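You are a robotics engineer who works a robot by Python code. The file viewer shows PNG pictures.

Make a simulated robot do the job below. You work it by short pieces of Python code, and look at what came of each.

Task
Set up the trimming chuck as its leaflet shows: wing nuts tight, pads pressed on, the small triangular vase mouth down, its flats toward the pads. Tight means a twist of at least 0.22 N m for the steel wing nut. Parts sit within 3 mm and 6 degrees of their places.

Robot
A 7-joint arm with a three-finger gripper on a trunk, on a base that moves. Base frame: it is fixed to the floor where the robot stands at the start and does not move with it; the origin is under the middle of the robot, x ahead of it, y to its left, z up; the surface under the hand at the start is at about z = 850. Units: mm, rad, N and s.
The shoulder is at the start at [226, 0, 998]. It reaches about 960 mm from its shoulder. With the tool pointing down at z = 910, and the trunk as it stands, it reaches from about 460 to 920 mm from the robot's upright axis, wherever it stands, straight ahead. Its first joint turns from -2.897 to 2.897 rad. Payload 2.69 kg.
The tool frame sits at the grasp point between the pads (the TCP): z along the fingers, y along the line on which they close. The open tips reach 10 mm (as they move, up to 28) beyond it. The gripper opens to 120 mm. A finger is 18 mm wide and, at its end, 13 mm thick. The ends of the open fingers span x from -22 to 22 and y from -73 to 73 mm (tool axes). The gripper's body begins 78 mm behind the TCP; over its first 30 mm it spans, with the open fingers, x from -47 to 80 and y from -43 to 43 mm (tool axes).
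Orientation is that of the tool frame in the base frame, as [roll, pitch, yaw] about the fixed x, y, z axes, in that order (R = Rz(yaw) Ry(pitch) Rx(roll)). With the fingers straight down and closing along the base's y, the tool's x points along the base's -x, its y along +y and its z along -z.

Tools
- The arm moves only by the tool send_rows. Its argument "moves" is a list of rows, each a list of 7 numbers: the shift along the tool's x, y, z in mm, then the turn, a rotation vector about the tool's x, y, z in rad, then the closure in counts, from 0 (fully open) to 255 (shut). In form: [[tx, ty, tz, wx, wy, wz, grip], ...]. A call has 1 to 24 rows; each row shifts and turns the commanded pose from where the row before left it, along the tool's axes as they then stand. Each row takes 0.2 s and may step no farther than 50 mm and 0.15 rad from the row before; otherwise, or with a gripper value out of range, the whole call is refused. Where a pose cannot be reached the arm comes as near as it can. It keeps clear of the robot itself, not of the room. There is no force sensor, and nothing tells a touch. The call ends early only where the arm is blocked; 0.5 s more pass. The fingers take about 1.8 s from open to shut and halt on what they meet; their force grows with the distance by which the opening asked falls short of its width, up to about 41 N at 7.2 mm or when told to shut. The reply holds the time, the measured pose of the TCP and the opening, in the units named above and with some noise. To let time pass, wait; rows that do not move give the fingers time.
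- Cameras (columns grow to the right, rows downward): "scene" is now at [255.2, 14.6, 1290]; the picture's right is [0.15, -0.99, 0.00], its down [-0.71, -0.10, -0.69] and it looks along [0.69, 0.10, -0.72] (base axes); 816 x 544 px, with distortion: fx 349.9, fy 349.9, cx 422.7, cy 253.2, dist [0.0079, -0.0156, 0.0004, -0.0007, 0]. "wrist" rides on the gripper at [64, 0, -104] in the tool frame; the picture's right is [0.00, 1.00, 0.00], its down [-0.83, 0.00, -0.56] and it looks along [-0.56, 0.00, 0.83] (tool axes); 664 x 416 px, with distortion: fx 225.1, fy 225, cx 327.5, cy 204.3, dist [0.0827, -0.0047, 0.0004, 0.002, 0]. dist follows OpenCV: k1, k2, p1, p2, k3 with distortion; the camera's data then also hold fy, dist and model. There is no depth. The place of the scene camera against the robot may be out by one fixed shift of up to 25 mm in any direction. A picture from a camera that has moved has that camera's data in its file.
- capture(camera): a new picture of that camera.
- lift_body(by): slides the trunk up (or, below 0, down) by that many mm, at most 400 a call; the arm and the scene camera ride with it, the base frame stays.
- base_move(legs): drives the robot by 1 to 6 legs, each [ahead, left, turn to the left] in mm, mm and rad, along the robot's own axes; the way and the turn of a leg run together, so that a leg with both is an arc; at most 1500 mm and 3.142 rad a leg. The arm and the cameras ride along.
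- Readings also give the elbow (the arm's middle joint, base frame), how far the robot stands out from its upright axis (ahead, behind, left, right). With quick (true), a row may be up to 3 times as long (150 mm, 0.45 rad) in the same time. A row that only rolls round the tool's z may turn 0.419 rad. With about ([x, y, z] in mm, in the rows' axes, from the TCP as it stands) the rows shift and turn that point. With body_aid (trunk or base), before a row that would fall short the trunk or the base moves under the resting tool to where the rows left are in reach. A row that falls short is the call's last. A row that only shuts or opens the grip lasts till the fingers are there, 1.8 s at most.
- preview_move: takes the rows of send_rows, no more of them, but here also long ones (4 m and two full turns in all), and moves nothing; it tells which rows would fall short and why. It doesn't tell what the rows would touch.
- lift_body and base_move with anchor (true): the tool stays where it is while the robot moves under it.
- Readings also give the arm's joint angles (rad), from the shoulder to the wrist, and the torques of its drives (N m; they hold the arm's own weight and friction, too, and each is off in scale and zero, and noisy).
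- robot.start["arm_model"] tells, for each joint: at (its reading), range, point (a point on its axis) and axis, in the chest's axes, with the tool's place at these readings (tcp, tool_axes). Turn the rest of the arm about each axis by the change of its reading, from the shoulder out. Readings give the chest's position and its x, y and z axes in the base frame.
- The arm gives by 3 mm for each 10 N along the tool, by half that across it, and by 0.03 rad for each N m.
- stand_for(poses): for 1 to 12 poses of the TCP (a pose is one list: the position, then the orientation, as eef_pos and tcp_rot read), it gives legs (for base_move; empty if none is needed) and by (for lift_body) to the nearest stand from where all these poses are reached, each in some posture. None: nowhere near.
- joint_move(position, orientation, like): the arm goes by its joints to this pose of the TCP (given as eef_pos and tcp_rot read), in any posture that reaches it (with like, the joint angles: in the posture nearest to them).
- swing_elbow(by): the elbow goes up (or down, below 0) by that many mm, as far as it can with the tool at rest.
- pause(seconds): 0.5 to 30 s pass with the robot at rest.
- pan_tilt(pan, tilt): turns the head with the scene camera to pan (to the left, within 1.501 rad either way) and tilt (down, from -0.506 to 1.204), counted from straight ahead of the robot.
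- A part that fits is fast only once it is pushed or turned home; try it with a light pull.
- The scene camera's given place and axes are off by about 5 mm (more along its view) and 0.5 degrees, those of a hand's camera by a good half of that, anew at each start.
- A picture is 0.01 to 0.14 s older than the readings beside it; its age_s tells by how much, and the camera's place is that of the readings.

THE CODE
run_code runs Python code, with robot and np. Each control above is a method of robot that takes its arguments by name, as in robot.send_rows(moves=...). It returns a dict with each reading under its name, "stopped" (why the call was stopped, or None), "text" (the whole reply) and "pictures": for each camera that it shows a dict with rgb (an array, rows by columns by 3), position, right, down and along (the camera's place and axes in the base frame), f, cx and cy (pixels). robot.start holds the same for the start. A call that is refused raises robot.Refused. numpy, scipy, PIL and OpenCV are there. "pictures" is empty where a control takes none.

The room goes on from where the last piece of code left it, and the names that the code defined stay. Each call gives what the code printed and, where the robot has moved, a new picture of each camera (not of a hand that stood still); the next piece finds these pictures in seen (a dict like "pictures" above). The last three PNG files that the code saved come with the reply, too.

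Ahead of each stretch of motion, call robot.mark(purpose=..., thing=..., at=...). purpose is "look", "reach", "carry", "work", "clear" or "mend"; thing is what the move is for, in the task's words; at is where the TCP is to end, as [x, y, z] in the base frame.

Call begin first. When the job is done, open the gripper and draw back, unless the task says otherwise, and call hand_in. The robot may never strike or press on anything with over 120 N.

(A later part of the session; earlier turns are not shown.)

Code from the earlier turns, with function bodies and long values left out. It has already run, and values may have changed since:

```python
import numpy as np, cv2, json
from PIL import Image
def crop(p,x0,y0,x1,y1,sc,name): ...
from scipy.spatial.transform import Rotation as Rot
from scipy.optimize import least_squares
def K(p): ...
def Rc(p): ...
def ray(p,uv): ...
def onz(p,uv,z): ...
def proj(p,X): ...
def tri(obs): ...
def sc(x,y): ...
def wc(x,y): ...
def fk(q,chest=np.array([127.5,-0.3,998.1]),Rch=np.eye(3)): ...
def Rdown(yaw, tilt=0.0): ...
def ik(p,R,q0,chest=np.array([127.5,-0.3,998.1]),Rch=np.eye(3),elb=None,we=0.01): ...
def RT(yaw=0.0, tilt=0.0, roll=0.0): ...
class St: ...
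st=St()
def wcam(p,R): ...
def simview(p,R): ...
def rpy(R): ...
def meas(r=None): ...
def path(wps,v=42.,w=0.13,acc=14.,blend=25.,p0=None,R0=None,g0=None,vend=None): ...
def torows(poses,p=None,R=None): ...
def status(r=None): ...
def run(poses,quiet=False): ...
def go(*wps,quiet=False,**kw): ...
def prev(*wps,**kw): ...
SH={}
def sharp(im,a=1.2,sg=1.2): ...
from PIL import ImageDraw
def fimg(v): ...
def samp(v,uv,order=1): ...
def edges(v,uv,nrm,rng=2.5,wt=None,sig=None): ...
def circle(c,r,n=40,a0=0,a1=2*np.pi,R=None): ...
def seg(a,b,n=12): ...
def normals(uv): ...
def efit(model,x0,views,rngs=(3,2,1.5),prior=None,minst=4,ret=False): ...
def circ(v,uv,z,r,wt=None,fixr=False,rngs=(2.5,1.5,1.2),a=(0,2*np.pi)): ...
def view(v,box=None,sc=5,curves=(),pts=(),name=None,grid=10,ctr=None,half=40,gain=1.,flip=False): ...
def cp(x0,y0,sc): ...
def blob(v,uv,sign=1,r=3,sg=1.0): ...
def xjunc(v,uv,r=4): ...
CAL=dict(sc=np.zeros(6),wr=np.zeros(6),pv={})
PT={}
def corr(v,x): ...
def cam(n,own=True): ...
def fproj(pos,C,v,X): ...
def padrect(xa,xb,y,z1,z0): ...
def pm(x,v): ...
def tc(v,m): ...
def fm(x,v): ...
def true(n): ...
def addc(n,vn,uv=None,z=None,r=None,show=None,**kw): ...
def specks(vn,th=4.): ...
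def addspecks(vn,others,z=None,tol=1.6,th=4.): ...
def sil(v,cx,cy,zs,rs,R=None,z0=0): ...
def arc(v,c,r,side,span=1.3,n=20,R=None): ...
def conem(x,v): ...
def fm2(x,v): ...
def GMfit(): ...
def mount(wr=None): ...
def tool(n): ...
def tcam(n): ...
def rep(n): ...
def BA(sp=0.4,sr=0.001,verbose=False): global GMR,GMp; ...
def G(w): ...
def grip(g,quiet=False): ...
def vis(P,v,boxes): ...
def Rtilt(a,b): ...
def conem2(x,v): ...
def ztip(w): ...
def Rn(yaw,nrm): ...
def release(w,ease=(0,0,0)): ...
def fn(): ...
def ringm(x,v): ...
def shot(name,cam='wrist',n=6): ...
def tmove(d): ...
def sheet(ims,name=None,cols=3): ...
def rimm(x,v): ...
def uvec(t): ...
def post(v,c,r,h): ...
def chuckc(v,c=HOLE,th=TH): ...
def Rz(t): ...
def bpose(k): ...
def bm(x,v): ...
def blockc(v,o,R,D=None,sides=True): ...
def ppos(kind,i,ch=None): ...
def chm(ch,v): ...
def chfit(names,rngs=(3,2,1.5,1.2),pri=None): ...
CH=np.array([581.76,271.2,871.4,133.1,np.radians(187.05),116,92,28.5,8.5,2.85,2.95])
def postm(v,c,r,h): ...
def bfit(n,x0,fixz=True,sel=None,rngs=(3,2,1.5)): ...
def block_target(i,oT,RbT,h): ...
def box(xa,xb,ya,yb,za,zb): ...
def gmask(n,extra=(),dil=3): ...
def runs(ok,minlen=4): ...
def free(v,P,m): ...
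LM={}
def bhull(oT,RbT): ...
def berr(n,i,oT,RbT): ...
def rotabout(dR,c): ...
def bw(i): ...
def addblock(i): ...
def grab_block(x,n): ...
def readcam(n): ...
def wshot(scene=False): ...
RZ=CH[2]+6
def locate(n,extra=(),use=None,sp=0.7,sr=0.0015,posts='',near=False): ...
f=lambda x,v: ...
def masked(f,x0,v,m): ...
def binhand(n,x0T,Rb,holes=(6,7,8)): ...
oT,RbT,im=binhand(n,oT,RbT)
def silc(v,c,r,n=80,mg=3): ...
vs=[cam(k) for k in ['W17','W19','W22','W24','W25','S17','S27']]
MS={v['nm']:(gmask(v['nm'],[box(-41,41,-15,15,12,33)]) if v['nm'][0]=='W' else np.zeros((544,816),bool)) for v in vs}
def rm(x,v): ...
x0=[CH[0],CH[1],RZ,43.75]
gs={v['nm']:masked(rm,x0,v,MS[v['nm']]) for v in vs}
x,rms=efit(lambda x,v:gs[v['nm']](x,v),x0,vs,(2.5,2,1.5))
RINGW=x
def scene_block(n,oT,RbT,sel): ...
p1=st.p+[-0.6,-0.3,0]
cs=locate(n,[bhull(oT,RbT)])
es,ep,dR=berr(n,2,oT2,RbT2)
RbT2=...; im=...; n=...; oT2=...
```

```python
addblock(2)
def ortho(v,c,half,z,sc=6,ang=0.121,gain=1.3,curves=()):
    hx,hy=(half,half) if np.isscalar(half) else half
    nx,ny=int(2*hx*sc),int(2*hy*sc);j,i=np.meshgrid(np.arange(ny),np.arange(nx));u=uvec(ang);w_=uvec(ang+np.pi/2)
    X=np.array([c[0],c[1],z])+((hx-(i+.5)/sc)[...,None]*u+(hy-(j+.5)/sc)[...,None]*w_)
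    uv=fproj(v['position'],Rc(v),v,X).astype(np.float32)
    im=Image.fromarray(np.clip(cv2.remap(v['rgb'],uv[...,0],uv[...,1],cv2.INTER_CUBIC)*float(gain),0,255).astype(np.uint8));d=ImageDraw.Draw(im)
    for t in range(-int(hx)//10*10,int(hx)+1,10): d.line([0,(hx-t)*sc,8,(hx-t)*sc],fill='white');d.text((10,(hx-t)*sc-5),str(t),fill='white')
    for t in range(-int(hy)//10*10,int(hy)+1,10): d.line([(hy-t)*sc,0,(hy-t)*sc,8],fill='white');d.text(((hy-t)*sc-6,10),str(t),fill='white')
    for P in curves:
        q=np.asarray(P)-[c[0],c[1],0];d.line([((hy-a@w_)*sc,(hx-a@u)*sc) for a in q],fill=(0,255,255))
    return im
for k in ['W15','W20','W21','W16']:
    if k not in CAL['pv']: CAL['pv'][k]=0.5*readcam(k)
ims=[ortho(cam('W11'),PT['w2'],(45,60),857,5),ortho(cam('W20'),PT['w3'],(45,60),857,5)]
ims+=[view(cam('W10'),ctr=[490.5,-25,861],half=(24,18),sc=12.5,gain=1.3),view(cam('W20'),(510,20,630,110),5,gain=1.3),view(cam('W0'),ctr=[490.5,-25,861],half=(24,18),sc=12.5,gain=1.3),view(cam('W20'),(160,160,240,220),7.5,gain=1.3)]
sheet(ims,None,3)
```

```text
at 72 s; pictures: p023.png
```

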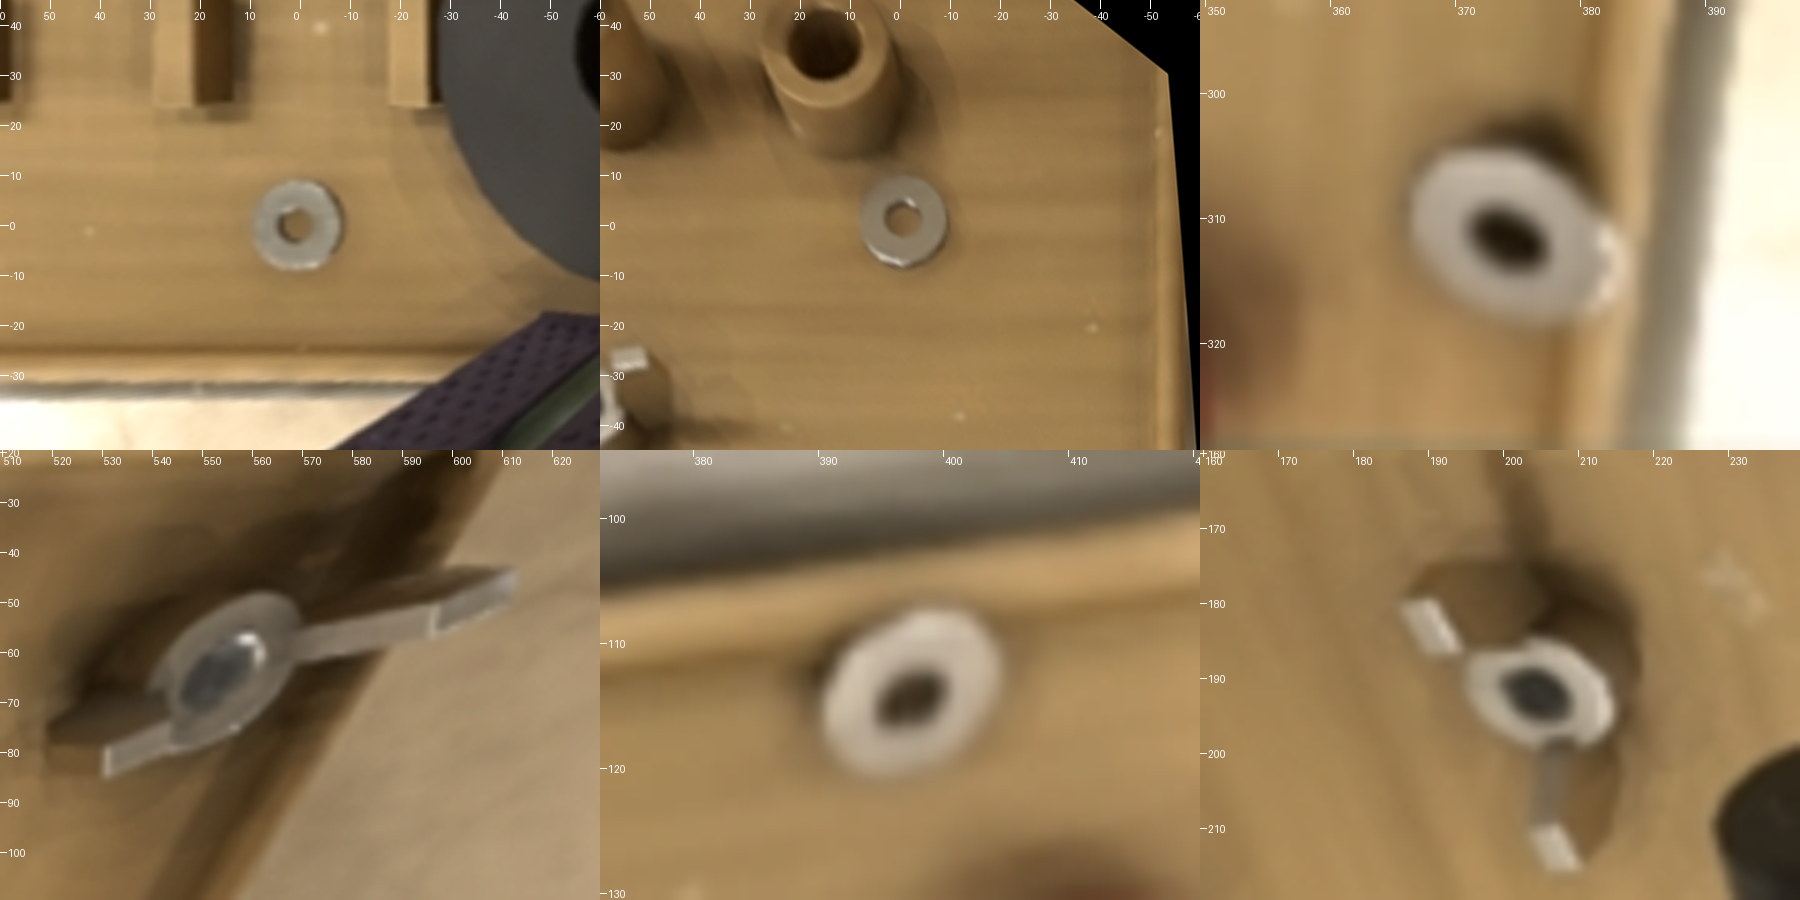

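```python
TA=0.121;FL=857.0
ps,p=release(40,(0,0,2.2))
robot.mark(purpose='clear',thing='blue block',at=(p+[0,0,60]).tolist());run(ps,True)
Rg=RT(TA);pg=np.r_[PT['w2'][:2],FL+28]-uvec(TA)*0.7;ph=pg+[0,0,16]
robot.mark(purpose='reach',thing='washer',at=pg.tolist())
r=go((p+[0,0,66],None),(ph+[3,15,55],Rg,G(27)),(ph,Rg,None,16),blend=35)
n=wshot();v=cam(n);p,R=tool(n)
def feet(p,R,w,z=None):
    zt=ztip(w);o=[]
    for xa,xb,sg in((-9,9,-1),(4.5,22.5,1),(-22.5,-4.5,1)):
        P=p+np.array([[xa,sg*w/2,zt],[xb,sg*w/2,zt],[xb,sg*(w/2+13),zt],[xa,sg*(w/2+13),zt],[xa,sg*w/2,zt]])@R.T
        if z is not None: P[:,2]=z
        o.append(P)
    return o
u,x,rms=circ(v,proj(v,PT['w2']),FL+1.6,9);print(x,rms,(np.r_[x[:2],FL+1.6]-p)@R)
sheet([ortho(v,PT['w2'],(45,50),FL,7,curves=feet(p,R,27)),view(v,(270,100,390,205),6,[circle([x[0],x[1],FL+1.6],x[2])],gain=1.3)])
```

```text
t 77.1 pos [ 519.  -118.   901.4] err [-0.718 -0.421  0.4  ] roterr [-0.002 -0.004  0.002] w 26.8 stop None
  q [-0.878, 1.881, 1.243, 2.344, 1.126, 1.574, 1.499] tau [-0.53, 15.17, -11.01, -3.11, -0.03, 0.03, 0.07] chest z 997.7
W30 tool [ 519.59 -117.84  901.05] tool-cmd [-0.13 -0.26  0.05] [-1.5 -3.5  2.1] | read-tool [-0.6 -0.2  0.3]
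[ 519.518 -118.207    8.56 ] 0.16762496131640933 [ 0.251 -0.271 42.453]
at 77 s; pictures: scene, wrist, p024.png
```

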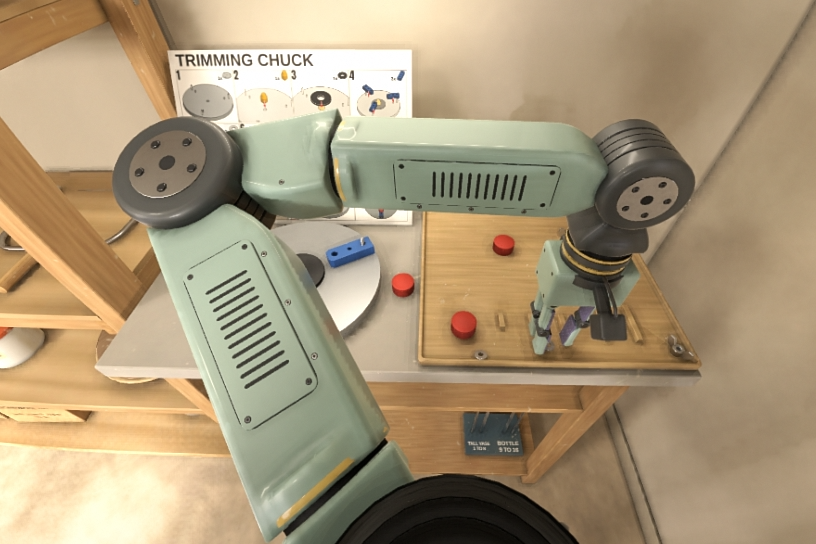

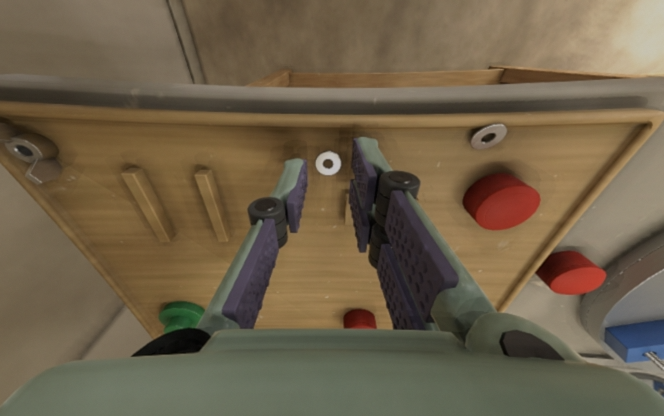

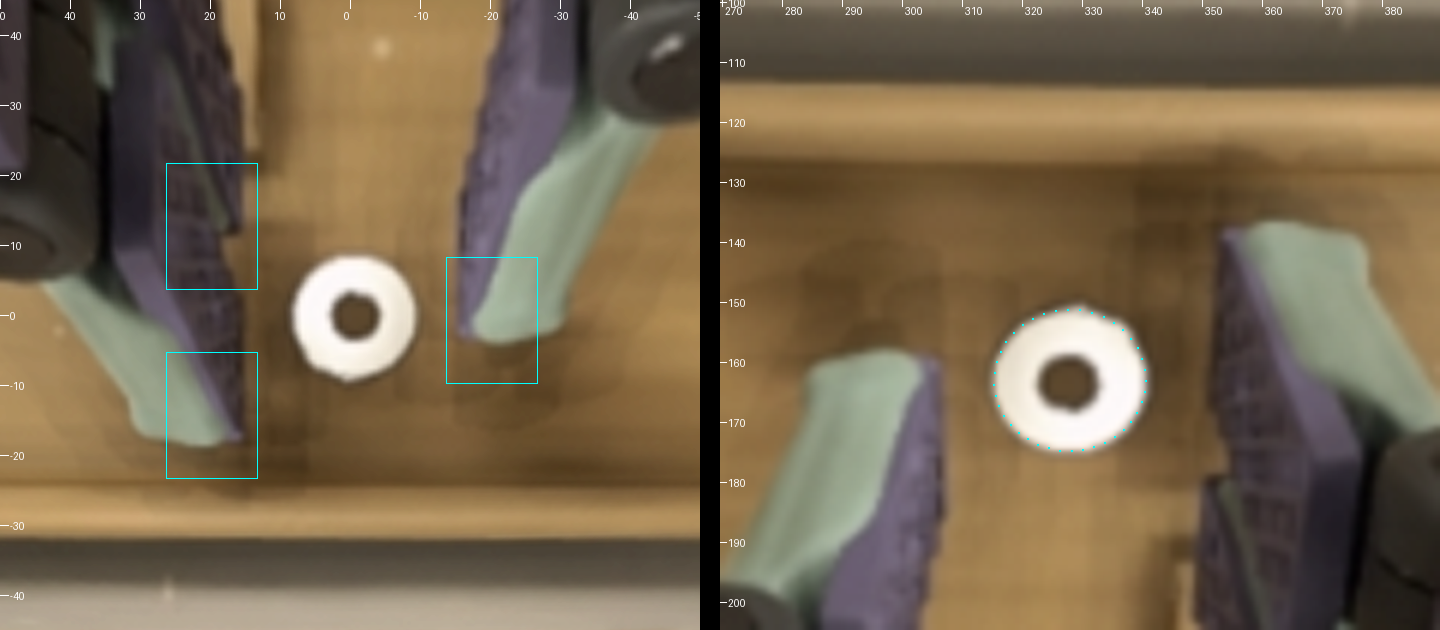

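```python
pg=tmove([0.6,-0.27,0])+[0,0,-17.6]
r=go((pg,None,G(23.5),6),acc=4)
n=wshot();v=cam(n);p,R=tool(n)
u,x,rms=circ(v,proj(v,PT['w2']),FL+1.6,8.6);print(x,rms,(np.r_[x[:2],FL+1.6]-p)@R)
sheet([view(v,(280,115,380,215),7,[circle([x[0],x[1],FL+1.6],x[2])],gain=1.3)])
```

```text
t 78.1 pos [ 518.9 -118.6  886.6] err [-0.255 -0.68   3.2  ] roterr [-0.002 -0.003  0.003] w 24.0 stop None
  q [-0.878, 1.866, 1.279, 2.365, 1.161, 1.553, 1.489] tau [0.52, 15.62, -8.88, -2.78, -0.31, -0.46, 0.02] chest z 997.8
W31 tool [ 519.87 -117.57  886.08] tool-cmd [0.71 0.35 2.68] [-2.  -2.7  1.9] | read-tool [-1.  -1.   0.5]
[ 520.805 -118.837    8.564] 0.14344367934921115 [-0.709 -1.309 27.489]
at 78 s; pictures: scene, wrist, p025.png
```

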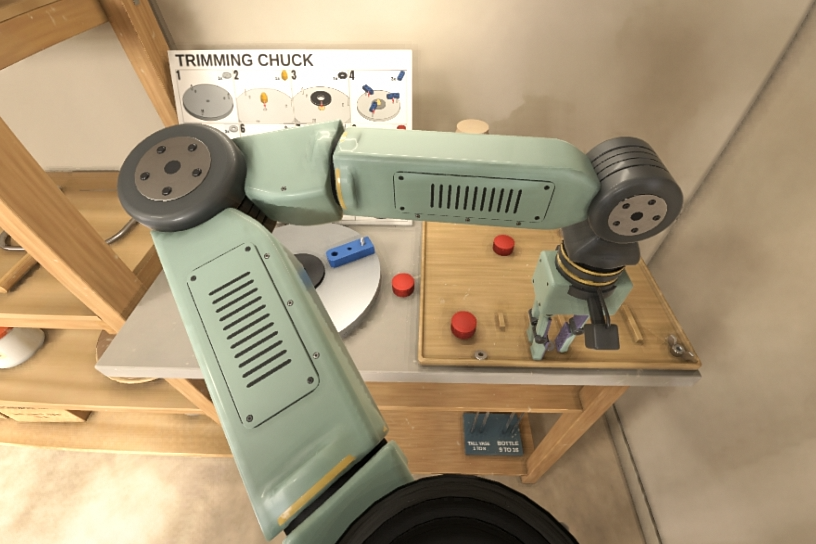

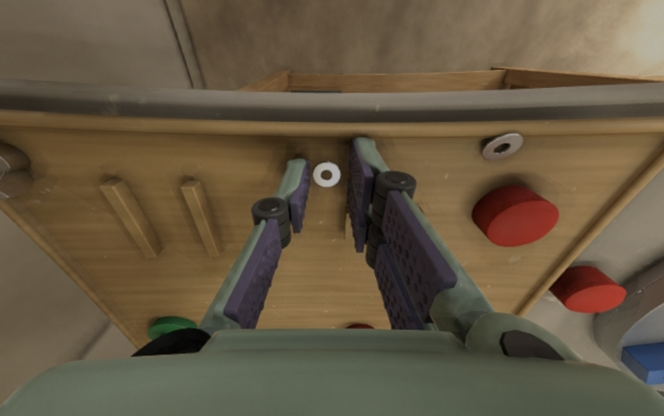

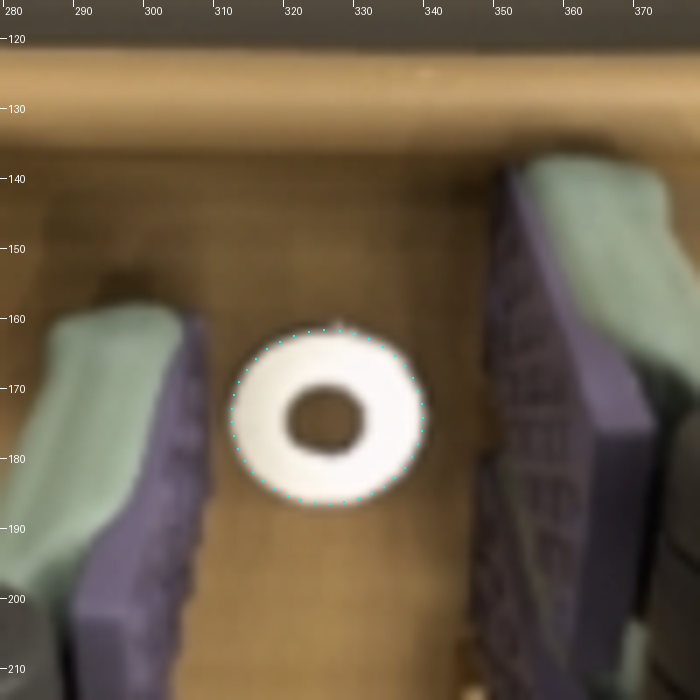

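```python
r=grip(G(12.5));n=wshot();t=tcam(n)
def wm(x,v):
    R=Rtilt(x[3],x[4]);return [(circle(x[:3],x[5],40,R=R),None),(circle(x[:3],x[6],20,R=R),None)]
def washer_in_hand(n,x0,free_tilt=True,free_z=False):
    t=tcam(n);x,rms=efit(wm,x0,[t],(2.5,1.5,1.2),prior=[5,5,1 if free_z else .01]+[.2 if free_tilt else .001]*2+[.01 if free_z else 1,1]);print('washer in hand',x,round(rms,2))
    return x,view(t,(298,145,358,205),9,[c for c,_ in wm(x,t)],gain=1.2)
wT,im=washer_in_hand(n,[0,0.8,27,0,0,8.56,3.3]);sheet([im])
```

```text
t 78.9 pos [ 518.2 -117.7  886.9] err [-0.955  0.22   3.5  ] roterr [-0.001 -0.002  0.003] w 12.3 stop None
  q [-0.876, 1.868, 1.279, 2.363, 1.161, 1.553, 1.489] tau [-0.73, 14.79, -8.85, -2.48, 0.05, 0.33, 0.12] chest z 997.8
W32 tool [ 518.27 -117.31  887.02] tool-cmd [-0.88  0.61  3.62] [-0.5 -1.8  2.9] | read-tool [-0.1 -0.4 -0.1]
washer in hand [-0.373  0.774 27.     0.271 -0.451  7.641  3.299] 0.41
at 79 s; pictures: scene, wrist, p026.png
```

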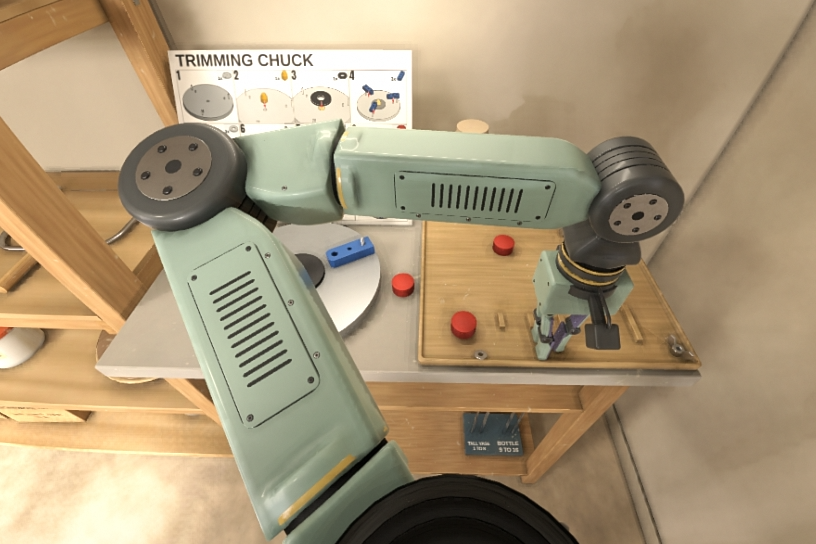

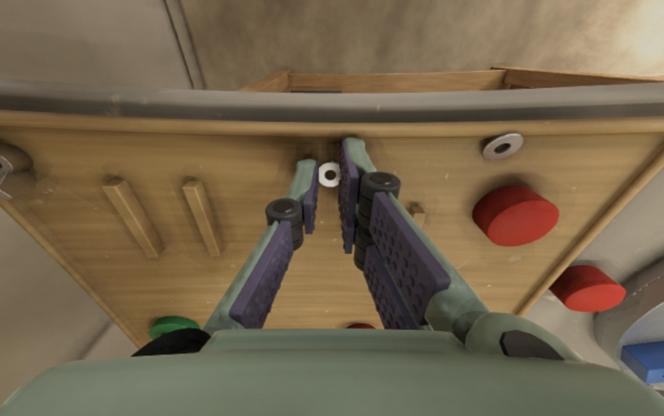

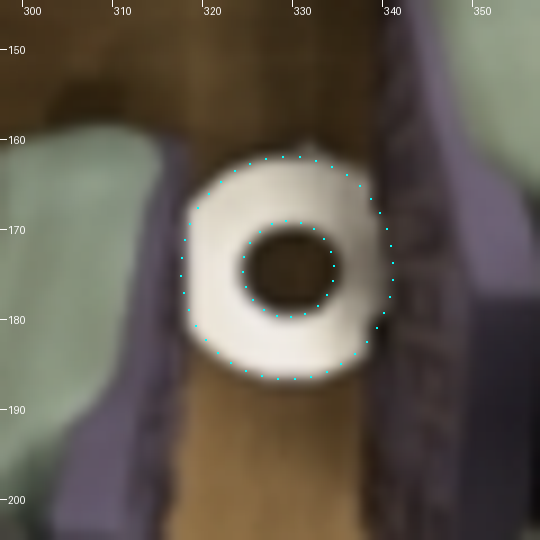

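```python
shot('S32','scene',12)
ims=[view(cam('S0'),(665,240,725,290),10),view(cam('S0'),(510,235,570,285),10),view(cam('S32'),(520,325,580,375),10),view(cam('W2'),(175,160,235,210),10,gain=1.4),view(cam('W2'),(435,140,495,190),10,gain=1.4),view(cam('S14'),(255,270,315,320),10)]
sheet(ims,None,3)
for k in ['W30','W31','W32']:
    print(k,true(k)[0],SH[k]['tcp'],fk(SH[k]['read']['joint angles'],np.array(SH[k]['read']['chest position']))[0])
    for m in ['p1','p3']:
        u,x,rms=circ(cam(k),proj(cam(k),PT[m]),PT[m][2],17.8);print('   ',m,u,x)
```

```text
W30 [ 520.099 -117.92   899.791] [ 519.  -118.   901.4] [ 519.773 -116.954  900.5  ]
    p1 [506.182 209.21 ] [530.571   0.715  17.732]
    p3 [576.709 281.253] [596.441 100.175  17.884]
W31 [ 520.756 -116.777  884.652] [ 518.9 -118.6  886.6] [ 518.677 -116.174  885.692]
    p1 [520.841 225.142] [531.998   0.151  17.76 ]
    p3 [594.353 299.211] [598.04  100.037  18.087]
W32 [ 518.265 -117.145  886.222] [ 518.2 -117.7  886.9] [ 519.156 -116.78   886.175]
    p1 [521.153 224.86 ] [530.784   1.737  17.859]
    p3 [593.896 298.135] [596.454 101.441  17.865]
at 79 s; pictures: p027.png
```

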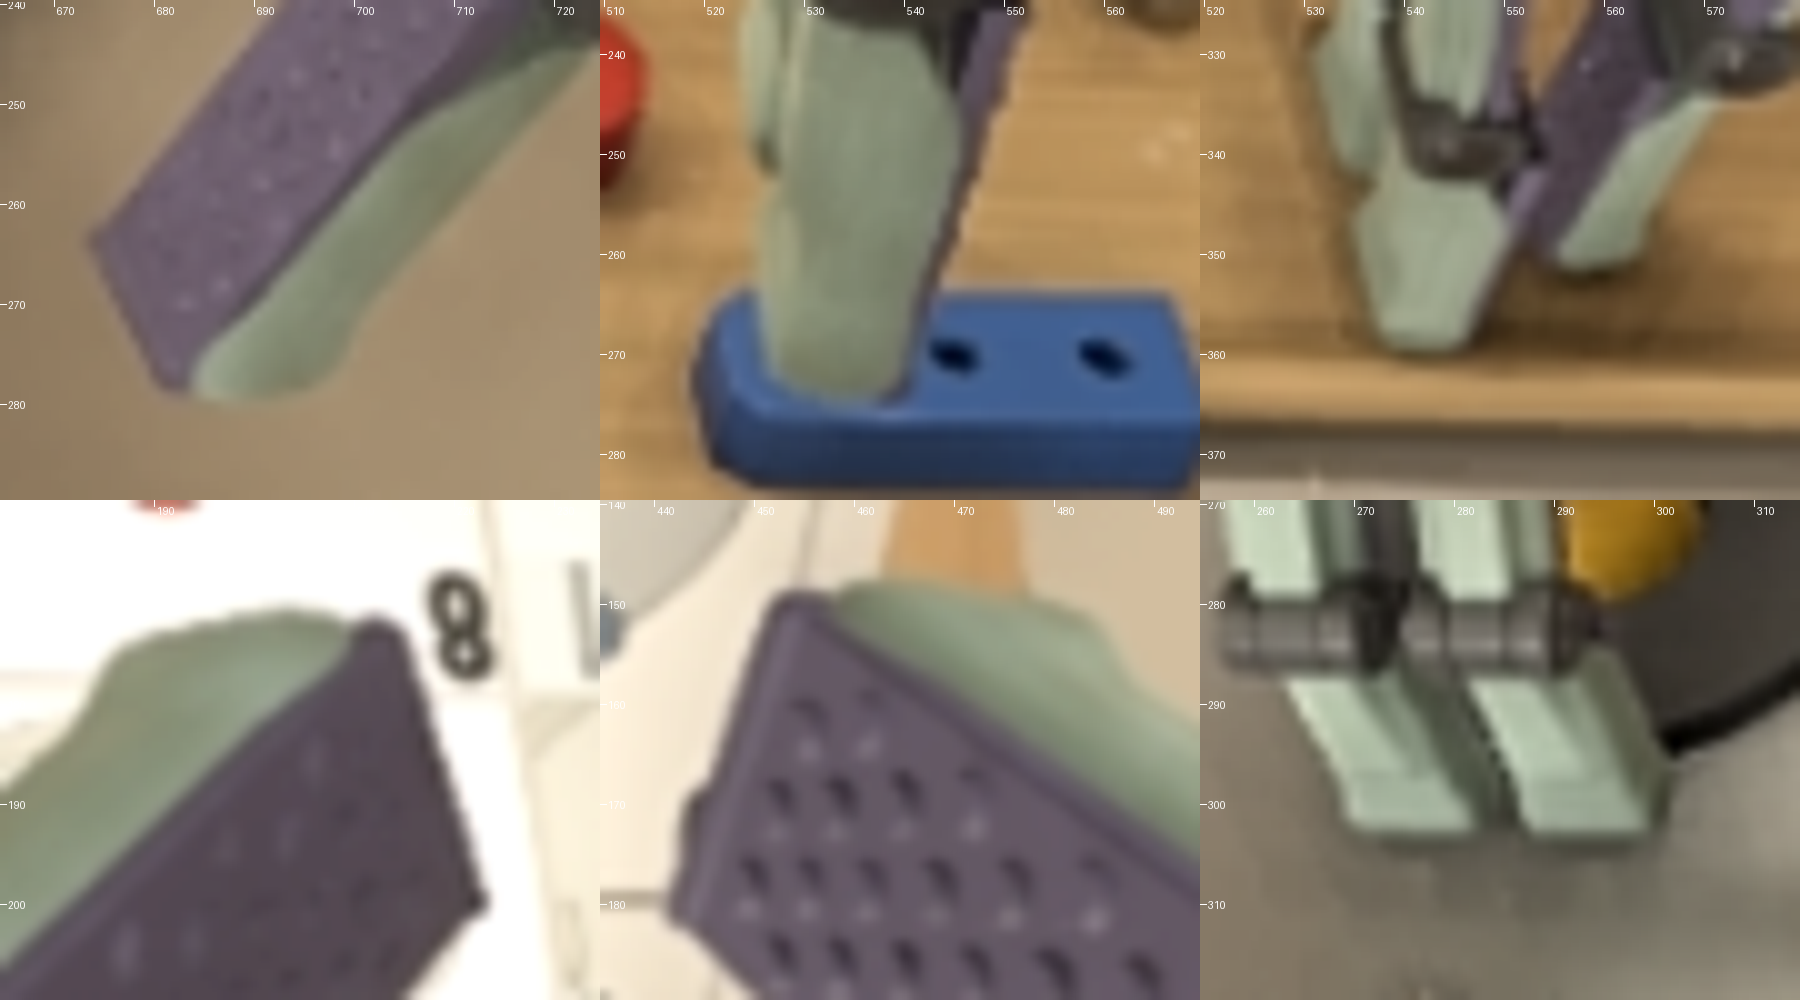

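```python
def relpose(a,b,z=FL+4,verbose=True):
    va=cam(a);ga=cv2.cvtColor(SH[a]['rgb'],cv2.COLOR_RGB2GRAY);gb=cv2.cvtColor(SH[b]['rgb'],cv2.COLOR_RGB2GRAY)
    m=~(gmask(a,[box(-45,45,-45,45,20,30)],8)|gmask(b,dil=8));m[:120]=False
    pa=cv2.goodFeaturesToTrack(ga,200,0.004,6,mask=m.astype(np.uint8))
    hp=lambda g:np.clip(128+3*(g.astype(np.float32)-cv2.GaussianBlur(g.astype(np.float32),(0,0),4)),0,255).astype(np.uint8)
    pb,ok,_=cv2.calcOpticalFlowPyrLK(hp(ga),hp(gb),pa,None,winSize=(13,13),maxLevel=2);pa=pa[ok[:,0]==1,0];pb=pb[ok[:,0]==1,0]
    X=onz(va,pa,z);o=least_squares(lambda x:(proj(corr(va,x),X)-pb).ravel(),np.zeros(6),loss='cauchy',f_scale=0.1)
    vb=corr(va,o.x);pA,RA=tool(va);pB,RB=tool(vb)
    print(len(X),'tip moved',(pB+RB[:,2]*28)-(pA+RA[:,2]*28),'turn',Rot.from_matrix(RB@RA.T).as_rotvec()*1000,'med res',np.median(np.abs(o.fun)))
relpose('W31','W32')
t1,t2=tcam('W31'),tcam('W32')
for t,w in((t1,24),(t2,12.3)):
    g=fimg(t).mean(2);print(w,'row166',g[166,300:356].round().astype(int))
sheet([view(t1,(270,130,400,260),5,gain=1.6),view(t2,(270,130,400,260),5,gain=1.6)])
```

```text
200 tip moved [-0.179 -0.617  0.516] turn [ 0.774 -1.199 -0.818] med res 0.1329308038948085
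24 row166 [119 119 120 112  91  74  65  55  49  51  56  57  55  53  49  61 106 153 170 174 176 178 182 185 187 188 189 190 190 191 191 191 191 192 192 188 169
 127  72  43  40  42  41  40  38  37  39  39  34  23  28  34  37  40  44  44]
12.3 row166 [111 113 111 111 113 116 119 120 119 118 115 115 114 110  94  73  65  56  49  62 103 146 168 172 173 173 174 173 169 165 161 155 147 138 132 121 111
 110 104  57  31  35  40  44  49  53  55  60  74  85  89  90  90  90  87  79]
at 79 s; pictures: p028.png
```

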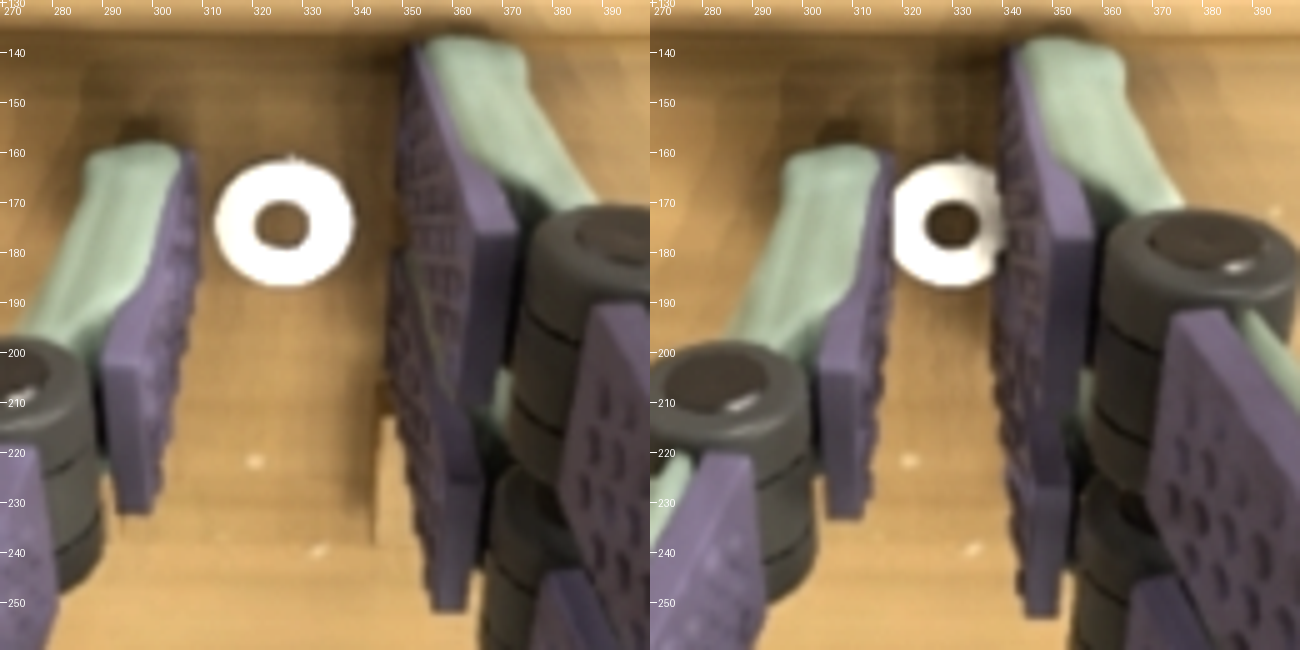

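```python
robot.mark(purpose='mend',thing='washer',at=(st.p+[0,0,8]).tolist())
r=go((st.p+[0,0,8.5],None,None,5),acc=5)
n=wshot();t=tcam(n)
sheet([view(t,(280,125,380,215),7,gain=1.2)])
```

```text
t 79.8 pos [ 518.1 -117.2  893.5] err [-1.055  0.72   1.6  ] roterr [-0.002 -0.003  0.004] w 11.9 stop None
  q [-0.878, 1.874, 1.262, 2.356, 1.145, 1.564, 1.492] tau [-0.01, 16.51, -11.26, -3.38, -0.21, 0.22, 0.1] chest z 997.7
W33 tool [ 518.77 -117.34  893.3 ] tool-cmd [-0.39  0.58  1.4 ] [-1.3 -2.8  3.4] | read-tool [-0.7  0.1  0.2]
at 80 s; pictures: scene, wrist, p029.png
```

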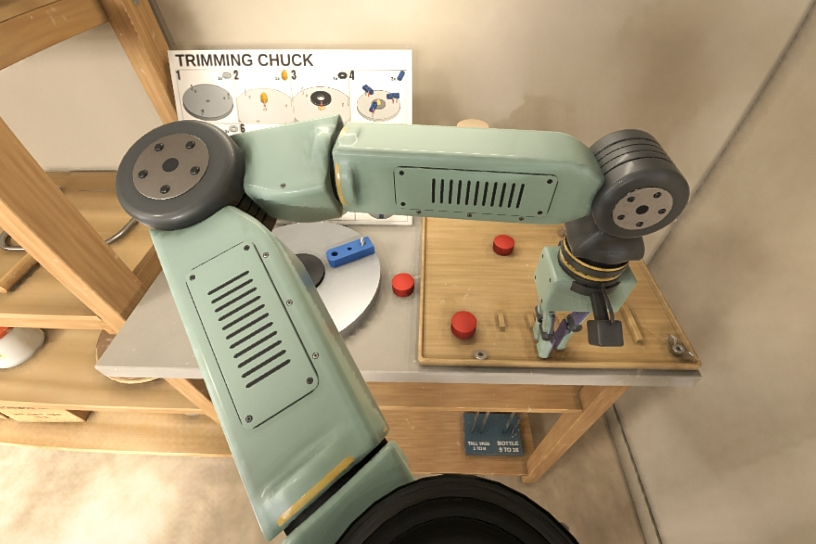

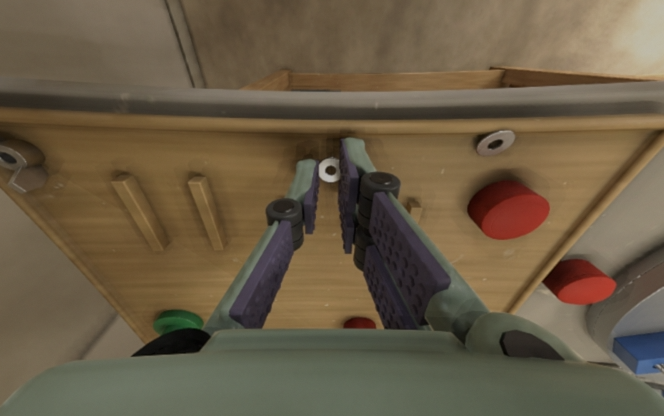

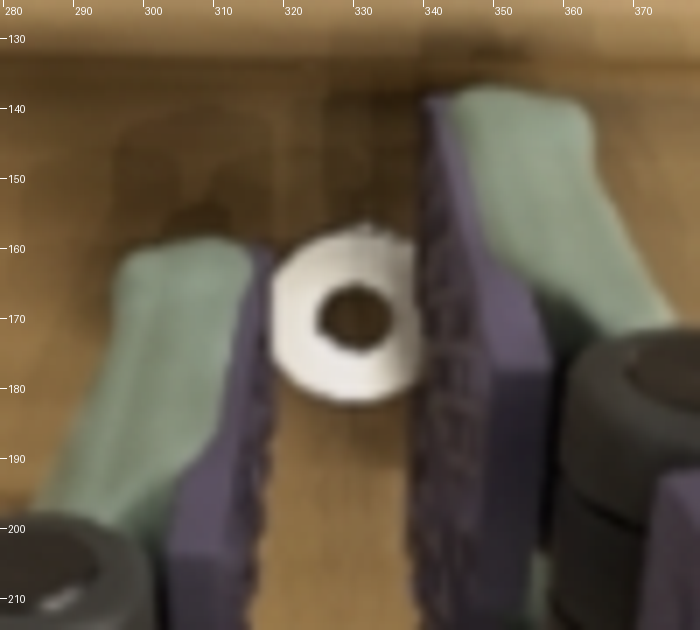

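```python
robot.mark(purpose='mend',thing='washer',at=(st.p+[0,0,-8]).tolist())
r=grip(G(23),True)
r=go((st.p+[0.2,0.2,-8.2],None,None,5),acc=5)
n0=wshot()
r=grip(222);n=wshot();relpose(n0,n)
sheet([view(tcam(k),(290,135,370,205),8,gain=1.2) for k in(n0,n)])
```

```text
t 81.4 pos [ 518.6 -117.5  885.5] err [-0.755  0.22   1.8  ] roterr [-0.    -0.001  0.004] w 23.1 stop None
  q [-0.876, 1.866, 1.283, 2.361, 1.161, 1.555, 1.491] tau [-0.14, 14.51, -8.25, -2.75, 0.48, -0.03, 0.07] chest z 997.9
W34 tool [ 519.2  -117.65  885.45] tool-cmd [-0.16  0.07  1.75] [-0.4 -1.   3.2] | read-tool [-0.6  0.1  0. ]
t 82.2 pos [ 518.5 -118.1  888.1] err [-0.855 -0.38   4.4  ] roterr [-0.003 -0.    -0.001] w 14.0 stop None
  q [-0.874, 1.866, 1.279, 2.36, 1.159, 1.557, 1.494] tau [-0.69, 15.71, -8.04, -2.12, -0.23, 0.22, 0.07] chest z 997.7
W35 tool [ 519.21 -117.73  886.9 ] tool-cmd [-0.15 -0.01  3.2 ] [-1.3 -0.6 -1.5] | read-tool [-0.7 -0.4  1.2]
200 tip moved [ 0.298 -0.92   0.712] turn [-1.434 -0.758 -4.454] med res 0.12801279262514242
at 82 s; pictures: scene, wrist, p030.png
```

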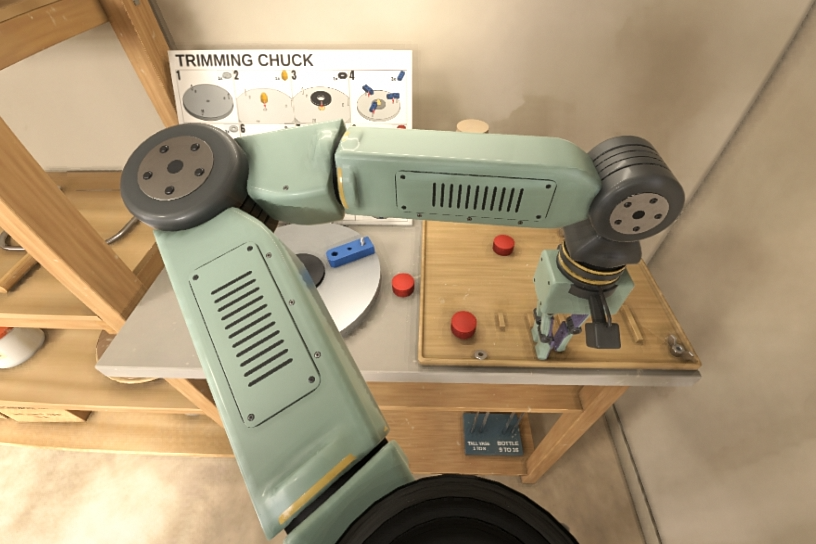

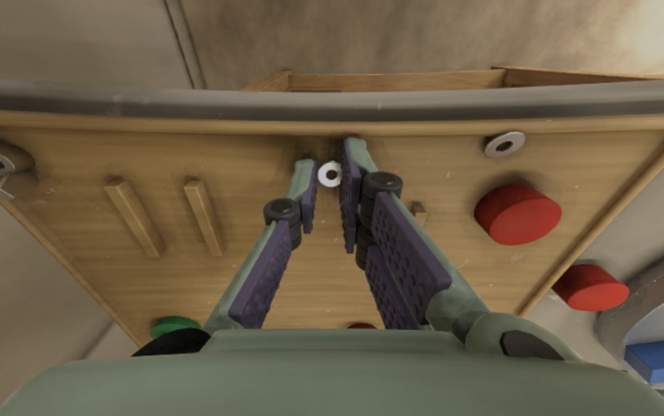

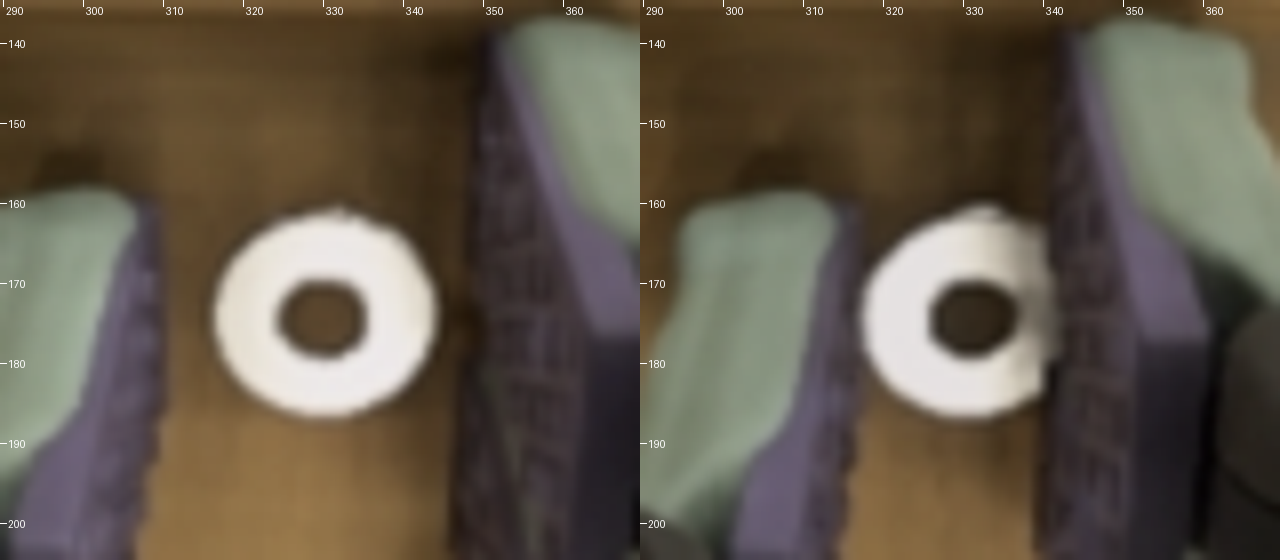

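```python
r=go((st.p+[0,0,8.2],None,None,4),acc=4)
n=wshot();t=tcam(n)
sheet([view(t,(290,135,370,205),8,gain=1.2)])
```

```text
t 83.4 pos [ 518.9 -118.6  894.5] err [-0.455 -0.88   2.6  ] roterr [-0.003 -0.    -0.001] w 15.2 stop None
  q [-0.876, 1.871, 1.26, 2.353, 1.143, 1.567, 1.497] tau [-0.26, 15.59, -10.89, -3.06, -0.09, 0.06, 0.07] chest z 997.7
W36 tool [ 518.51 -117.97  893.73] tool-cmd [-0.84 -0.25  1.83] [-2.2  0.4 -1.5] | read-tool [ 0.4 -0.6  0.8]
at 83 s; pictures: scene, wrist, p031.png
```

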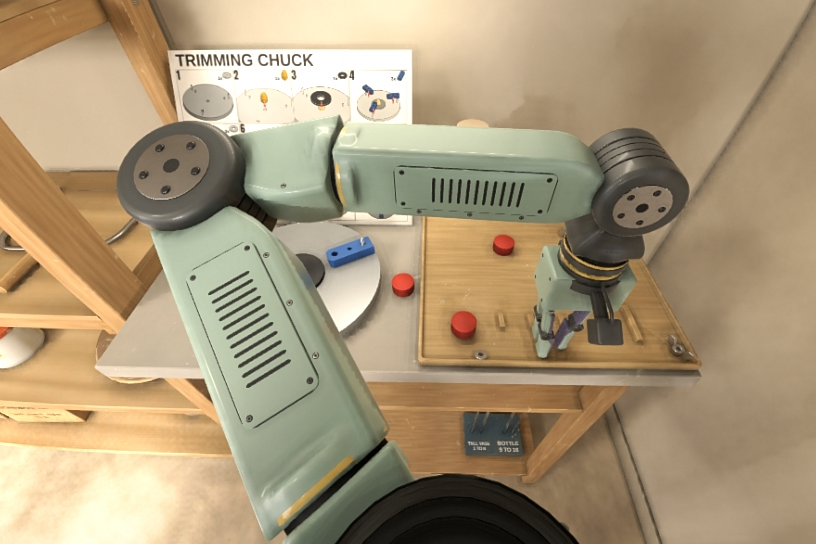

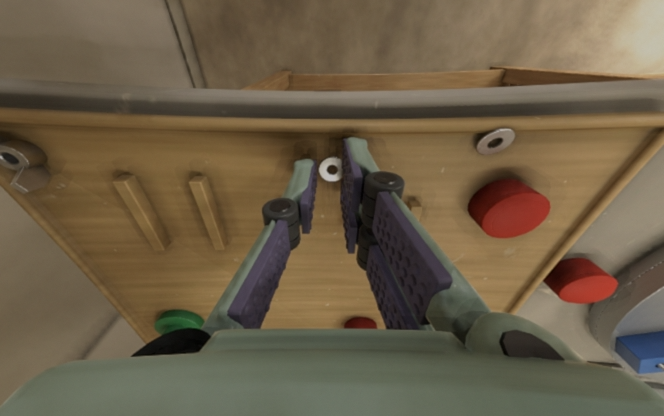

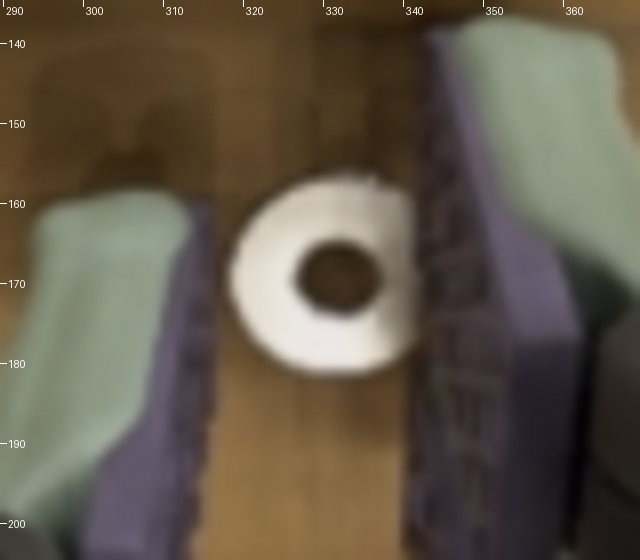

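```python
r=grip(G(23),True)
r=go((tmove([0.0,1.0,0])+[0,0,-8.2],None,None,5),acc=5,quiet=True)
n0=wshot()
r=grip(219);n1=wshot();relpose(n0,n1)
sheet([view(tcam(k),(290,135,370,205),8,gain=1.2) for k in(n0,n1)])
```

```text
W37 tool [ 519.26 -117.12  886.14] tool-cmd [ 0.02 -0.39  2.44] [-2.4 -0.6 -1.2] | read-tool [-0.6 -0.4  0.8]
t 85.4 pos [ 518.6 -117.3  886.7] err [-0.634 -0.573  3.   ] roterr [-0.002 -0.    -0.001] w 17.3 stop None
  q [-0.878, 1.864, 1.281, 2.363, 1.162, 1.557, 1.494] tau [-0.28, 14.87, -9.98, -2.77, 0.07, -0.22, 0.05] chest z 997.7
W38 tool [ 519.13 -116.87  885.86] tool-cmd [-0.1  -0.14  2.16] [-0.9 -0.7 -1.2] | read-tool [-0.5 -0.4  0.8]
200 tip moved [-0.15   0.349 -0.34 ] turn [ 1.221 -1.235  0.054] med res 0.10407029943921486
at 85 s; pictures: scene, wrist, p032.png
```

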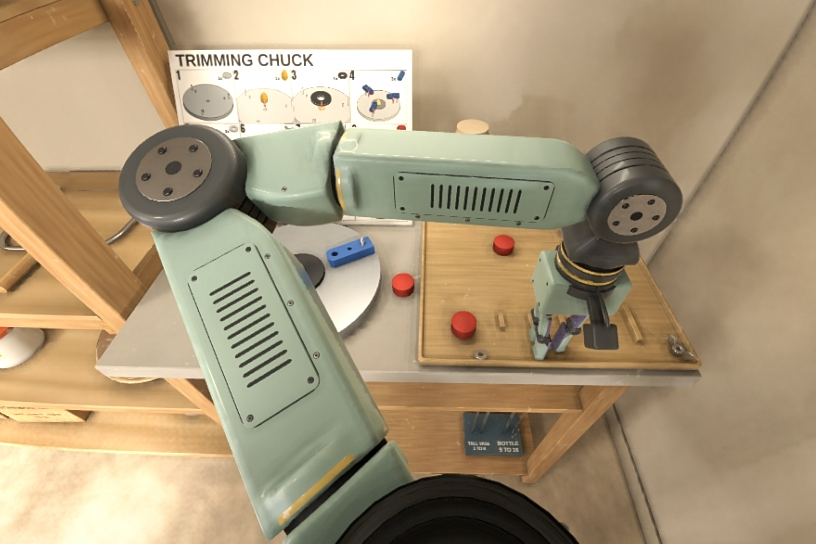

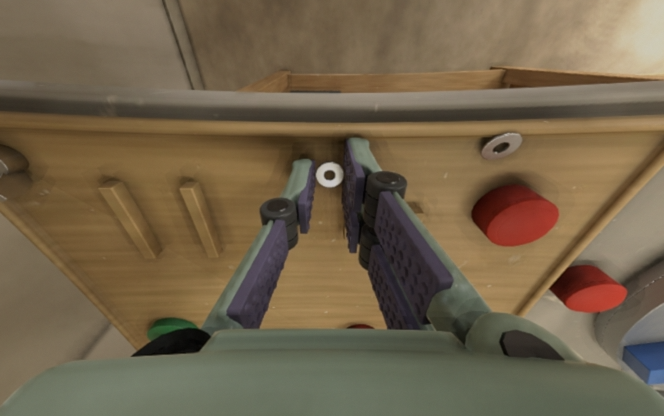

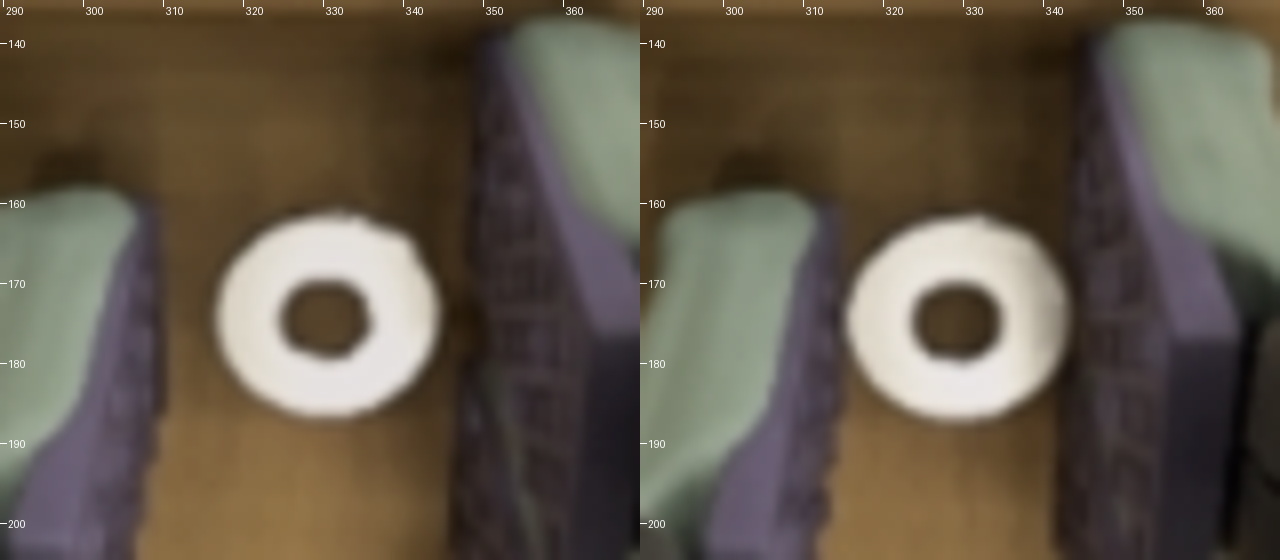

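```python
r=grip(220);n2=wshot();relpose(n1,n2)
sheet([view(tcam(k),(290,135,370,205),8,gain=1.2) for k in(n1,n2)])
```

```text
t 85.7 pos [ 518.6 -117.3  886.6] err [-0.634 -0.573  2.9  ] roterr [-0.002 -0.    -0.001] w 17.3 stop None
  q [-0.878, 1.864, 1.281, 2.363, 1.162, 1.557, 1.494] tau [0.01, 14.91, -10.12, -2.84, -0.01, -0.14, 0.1] chest z 997.7
W39 tool [ 519.12 -116.88  885.8 ] tool-cmd [-0.12 -0.15  2.1 ] [-1.1 -0.6 -1.2] | read-tool [-0.5 -0.4  0.8]
194 tip moved [ 0.007 -0.011  0.015] turn [-0.307  0.292 -0.024] med res 0.04906646284892702
at 86 s; pictures: scene, wrist, p033.png
```

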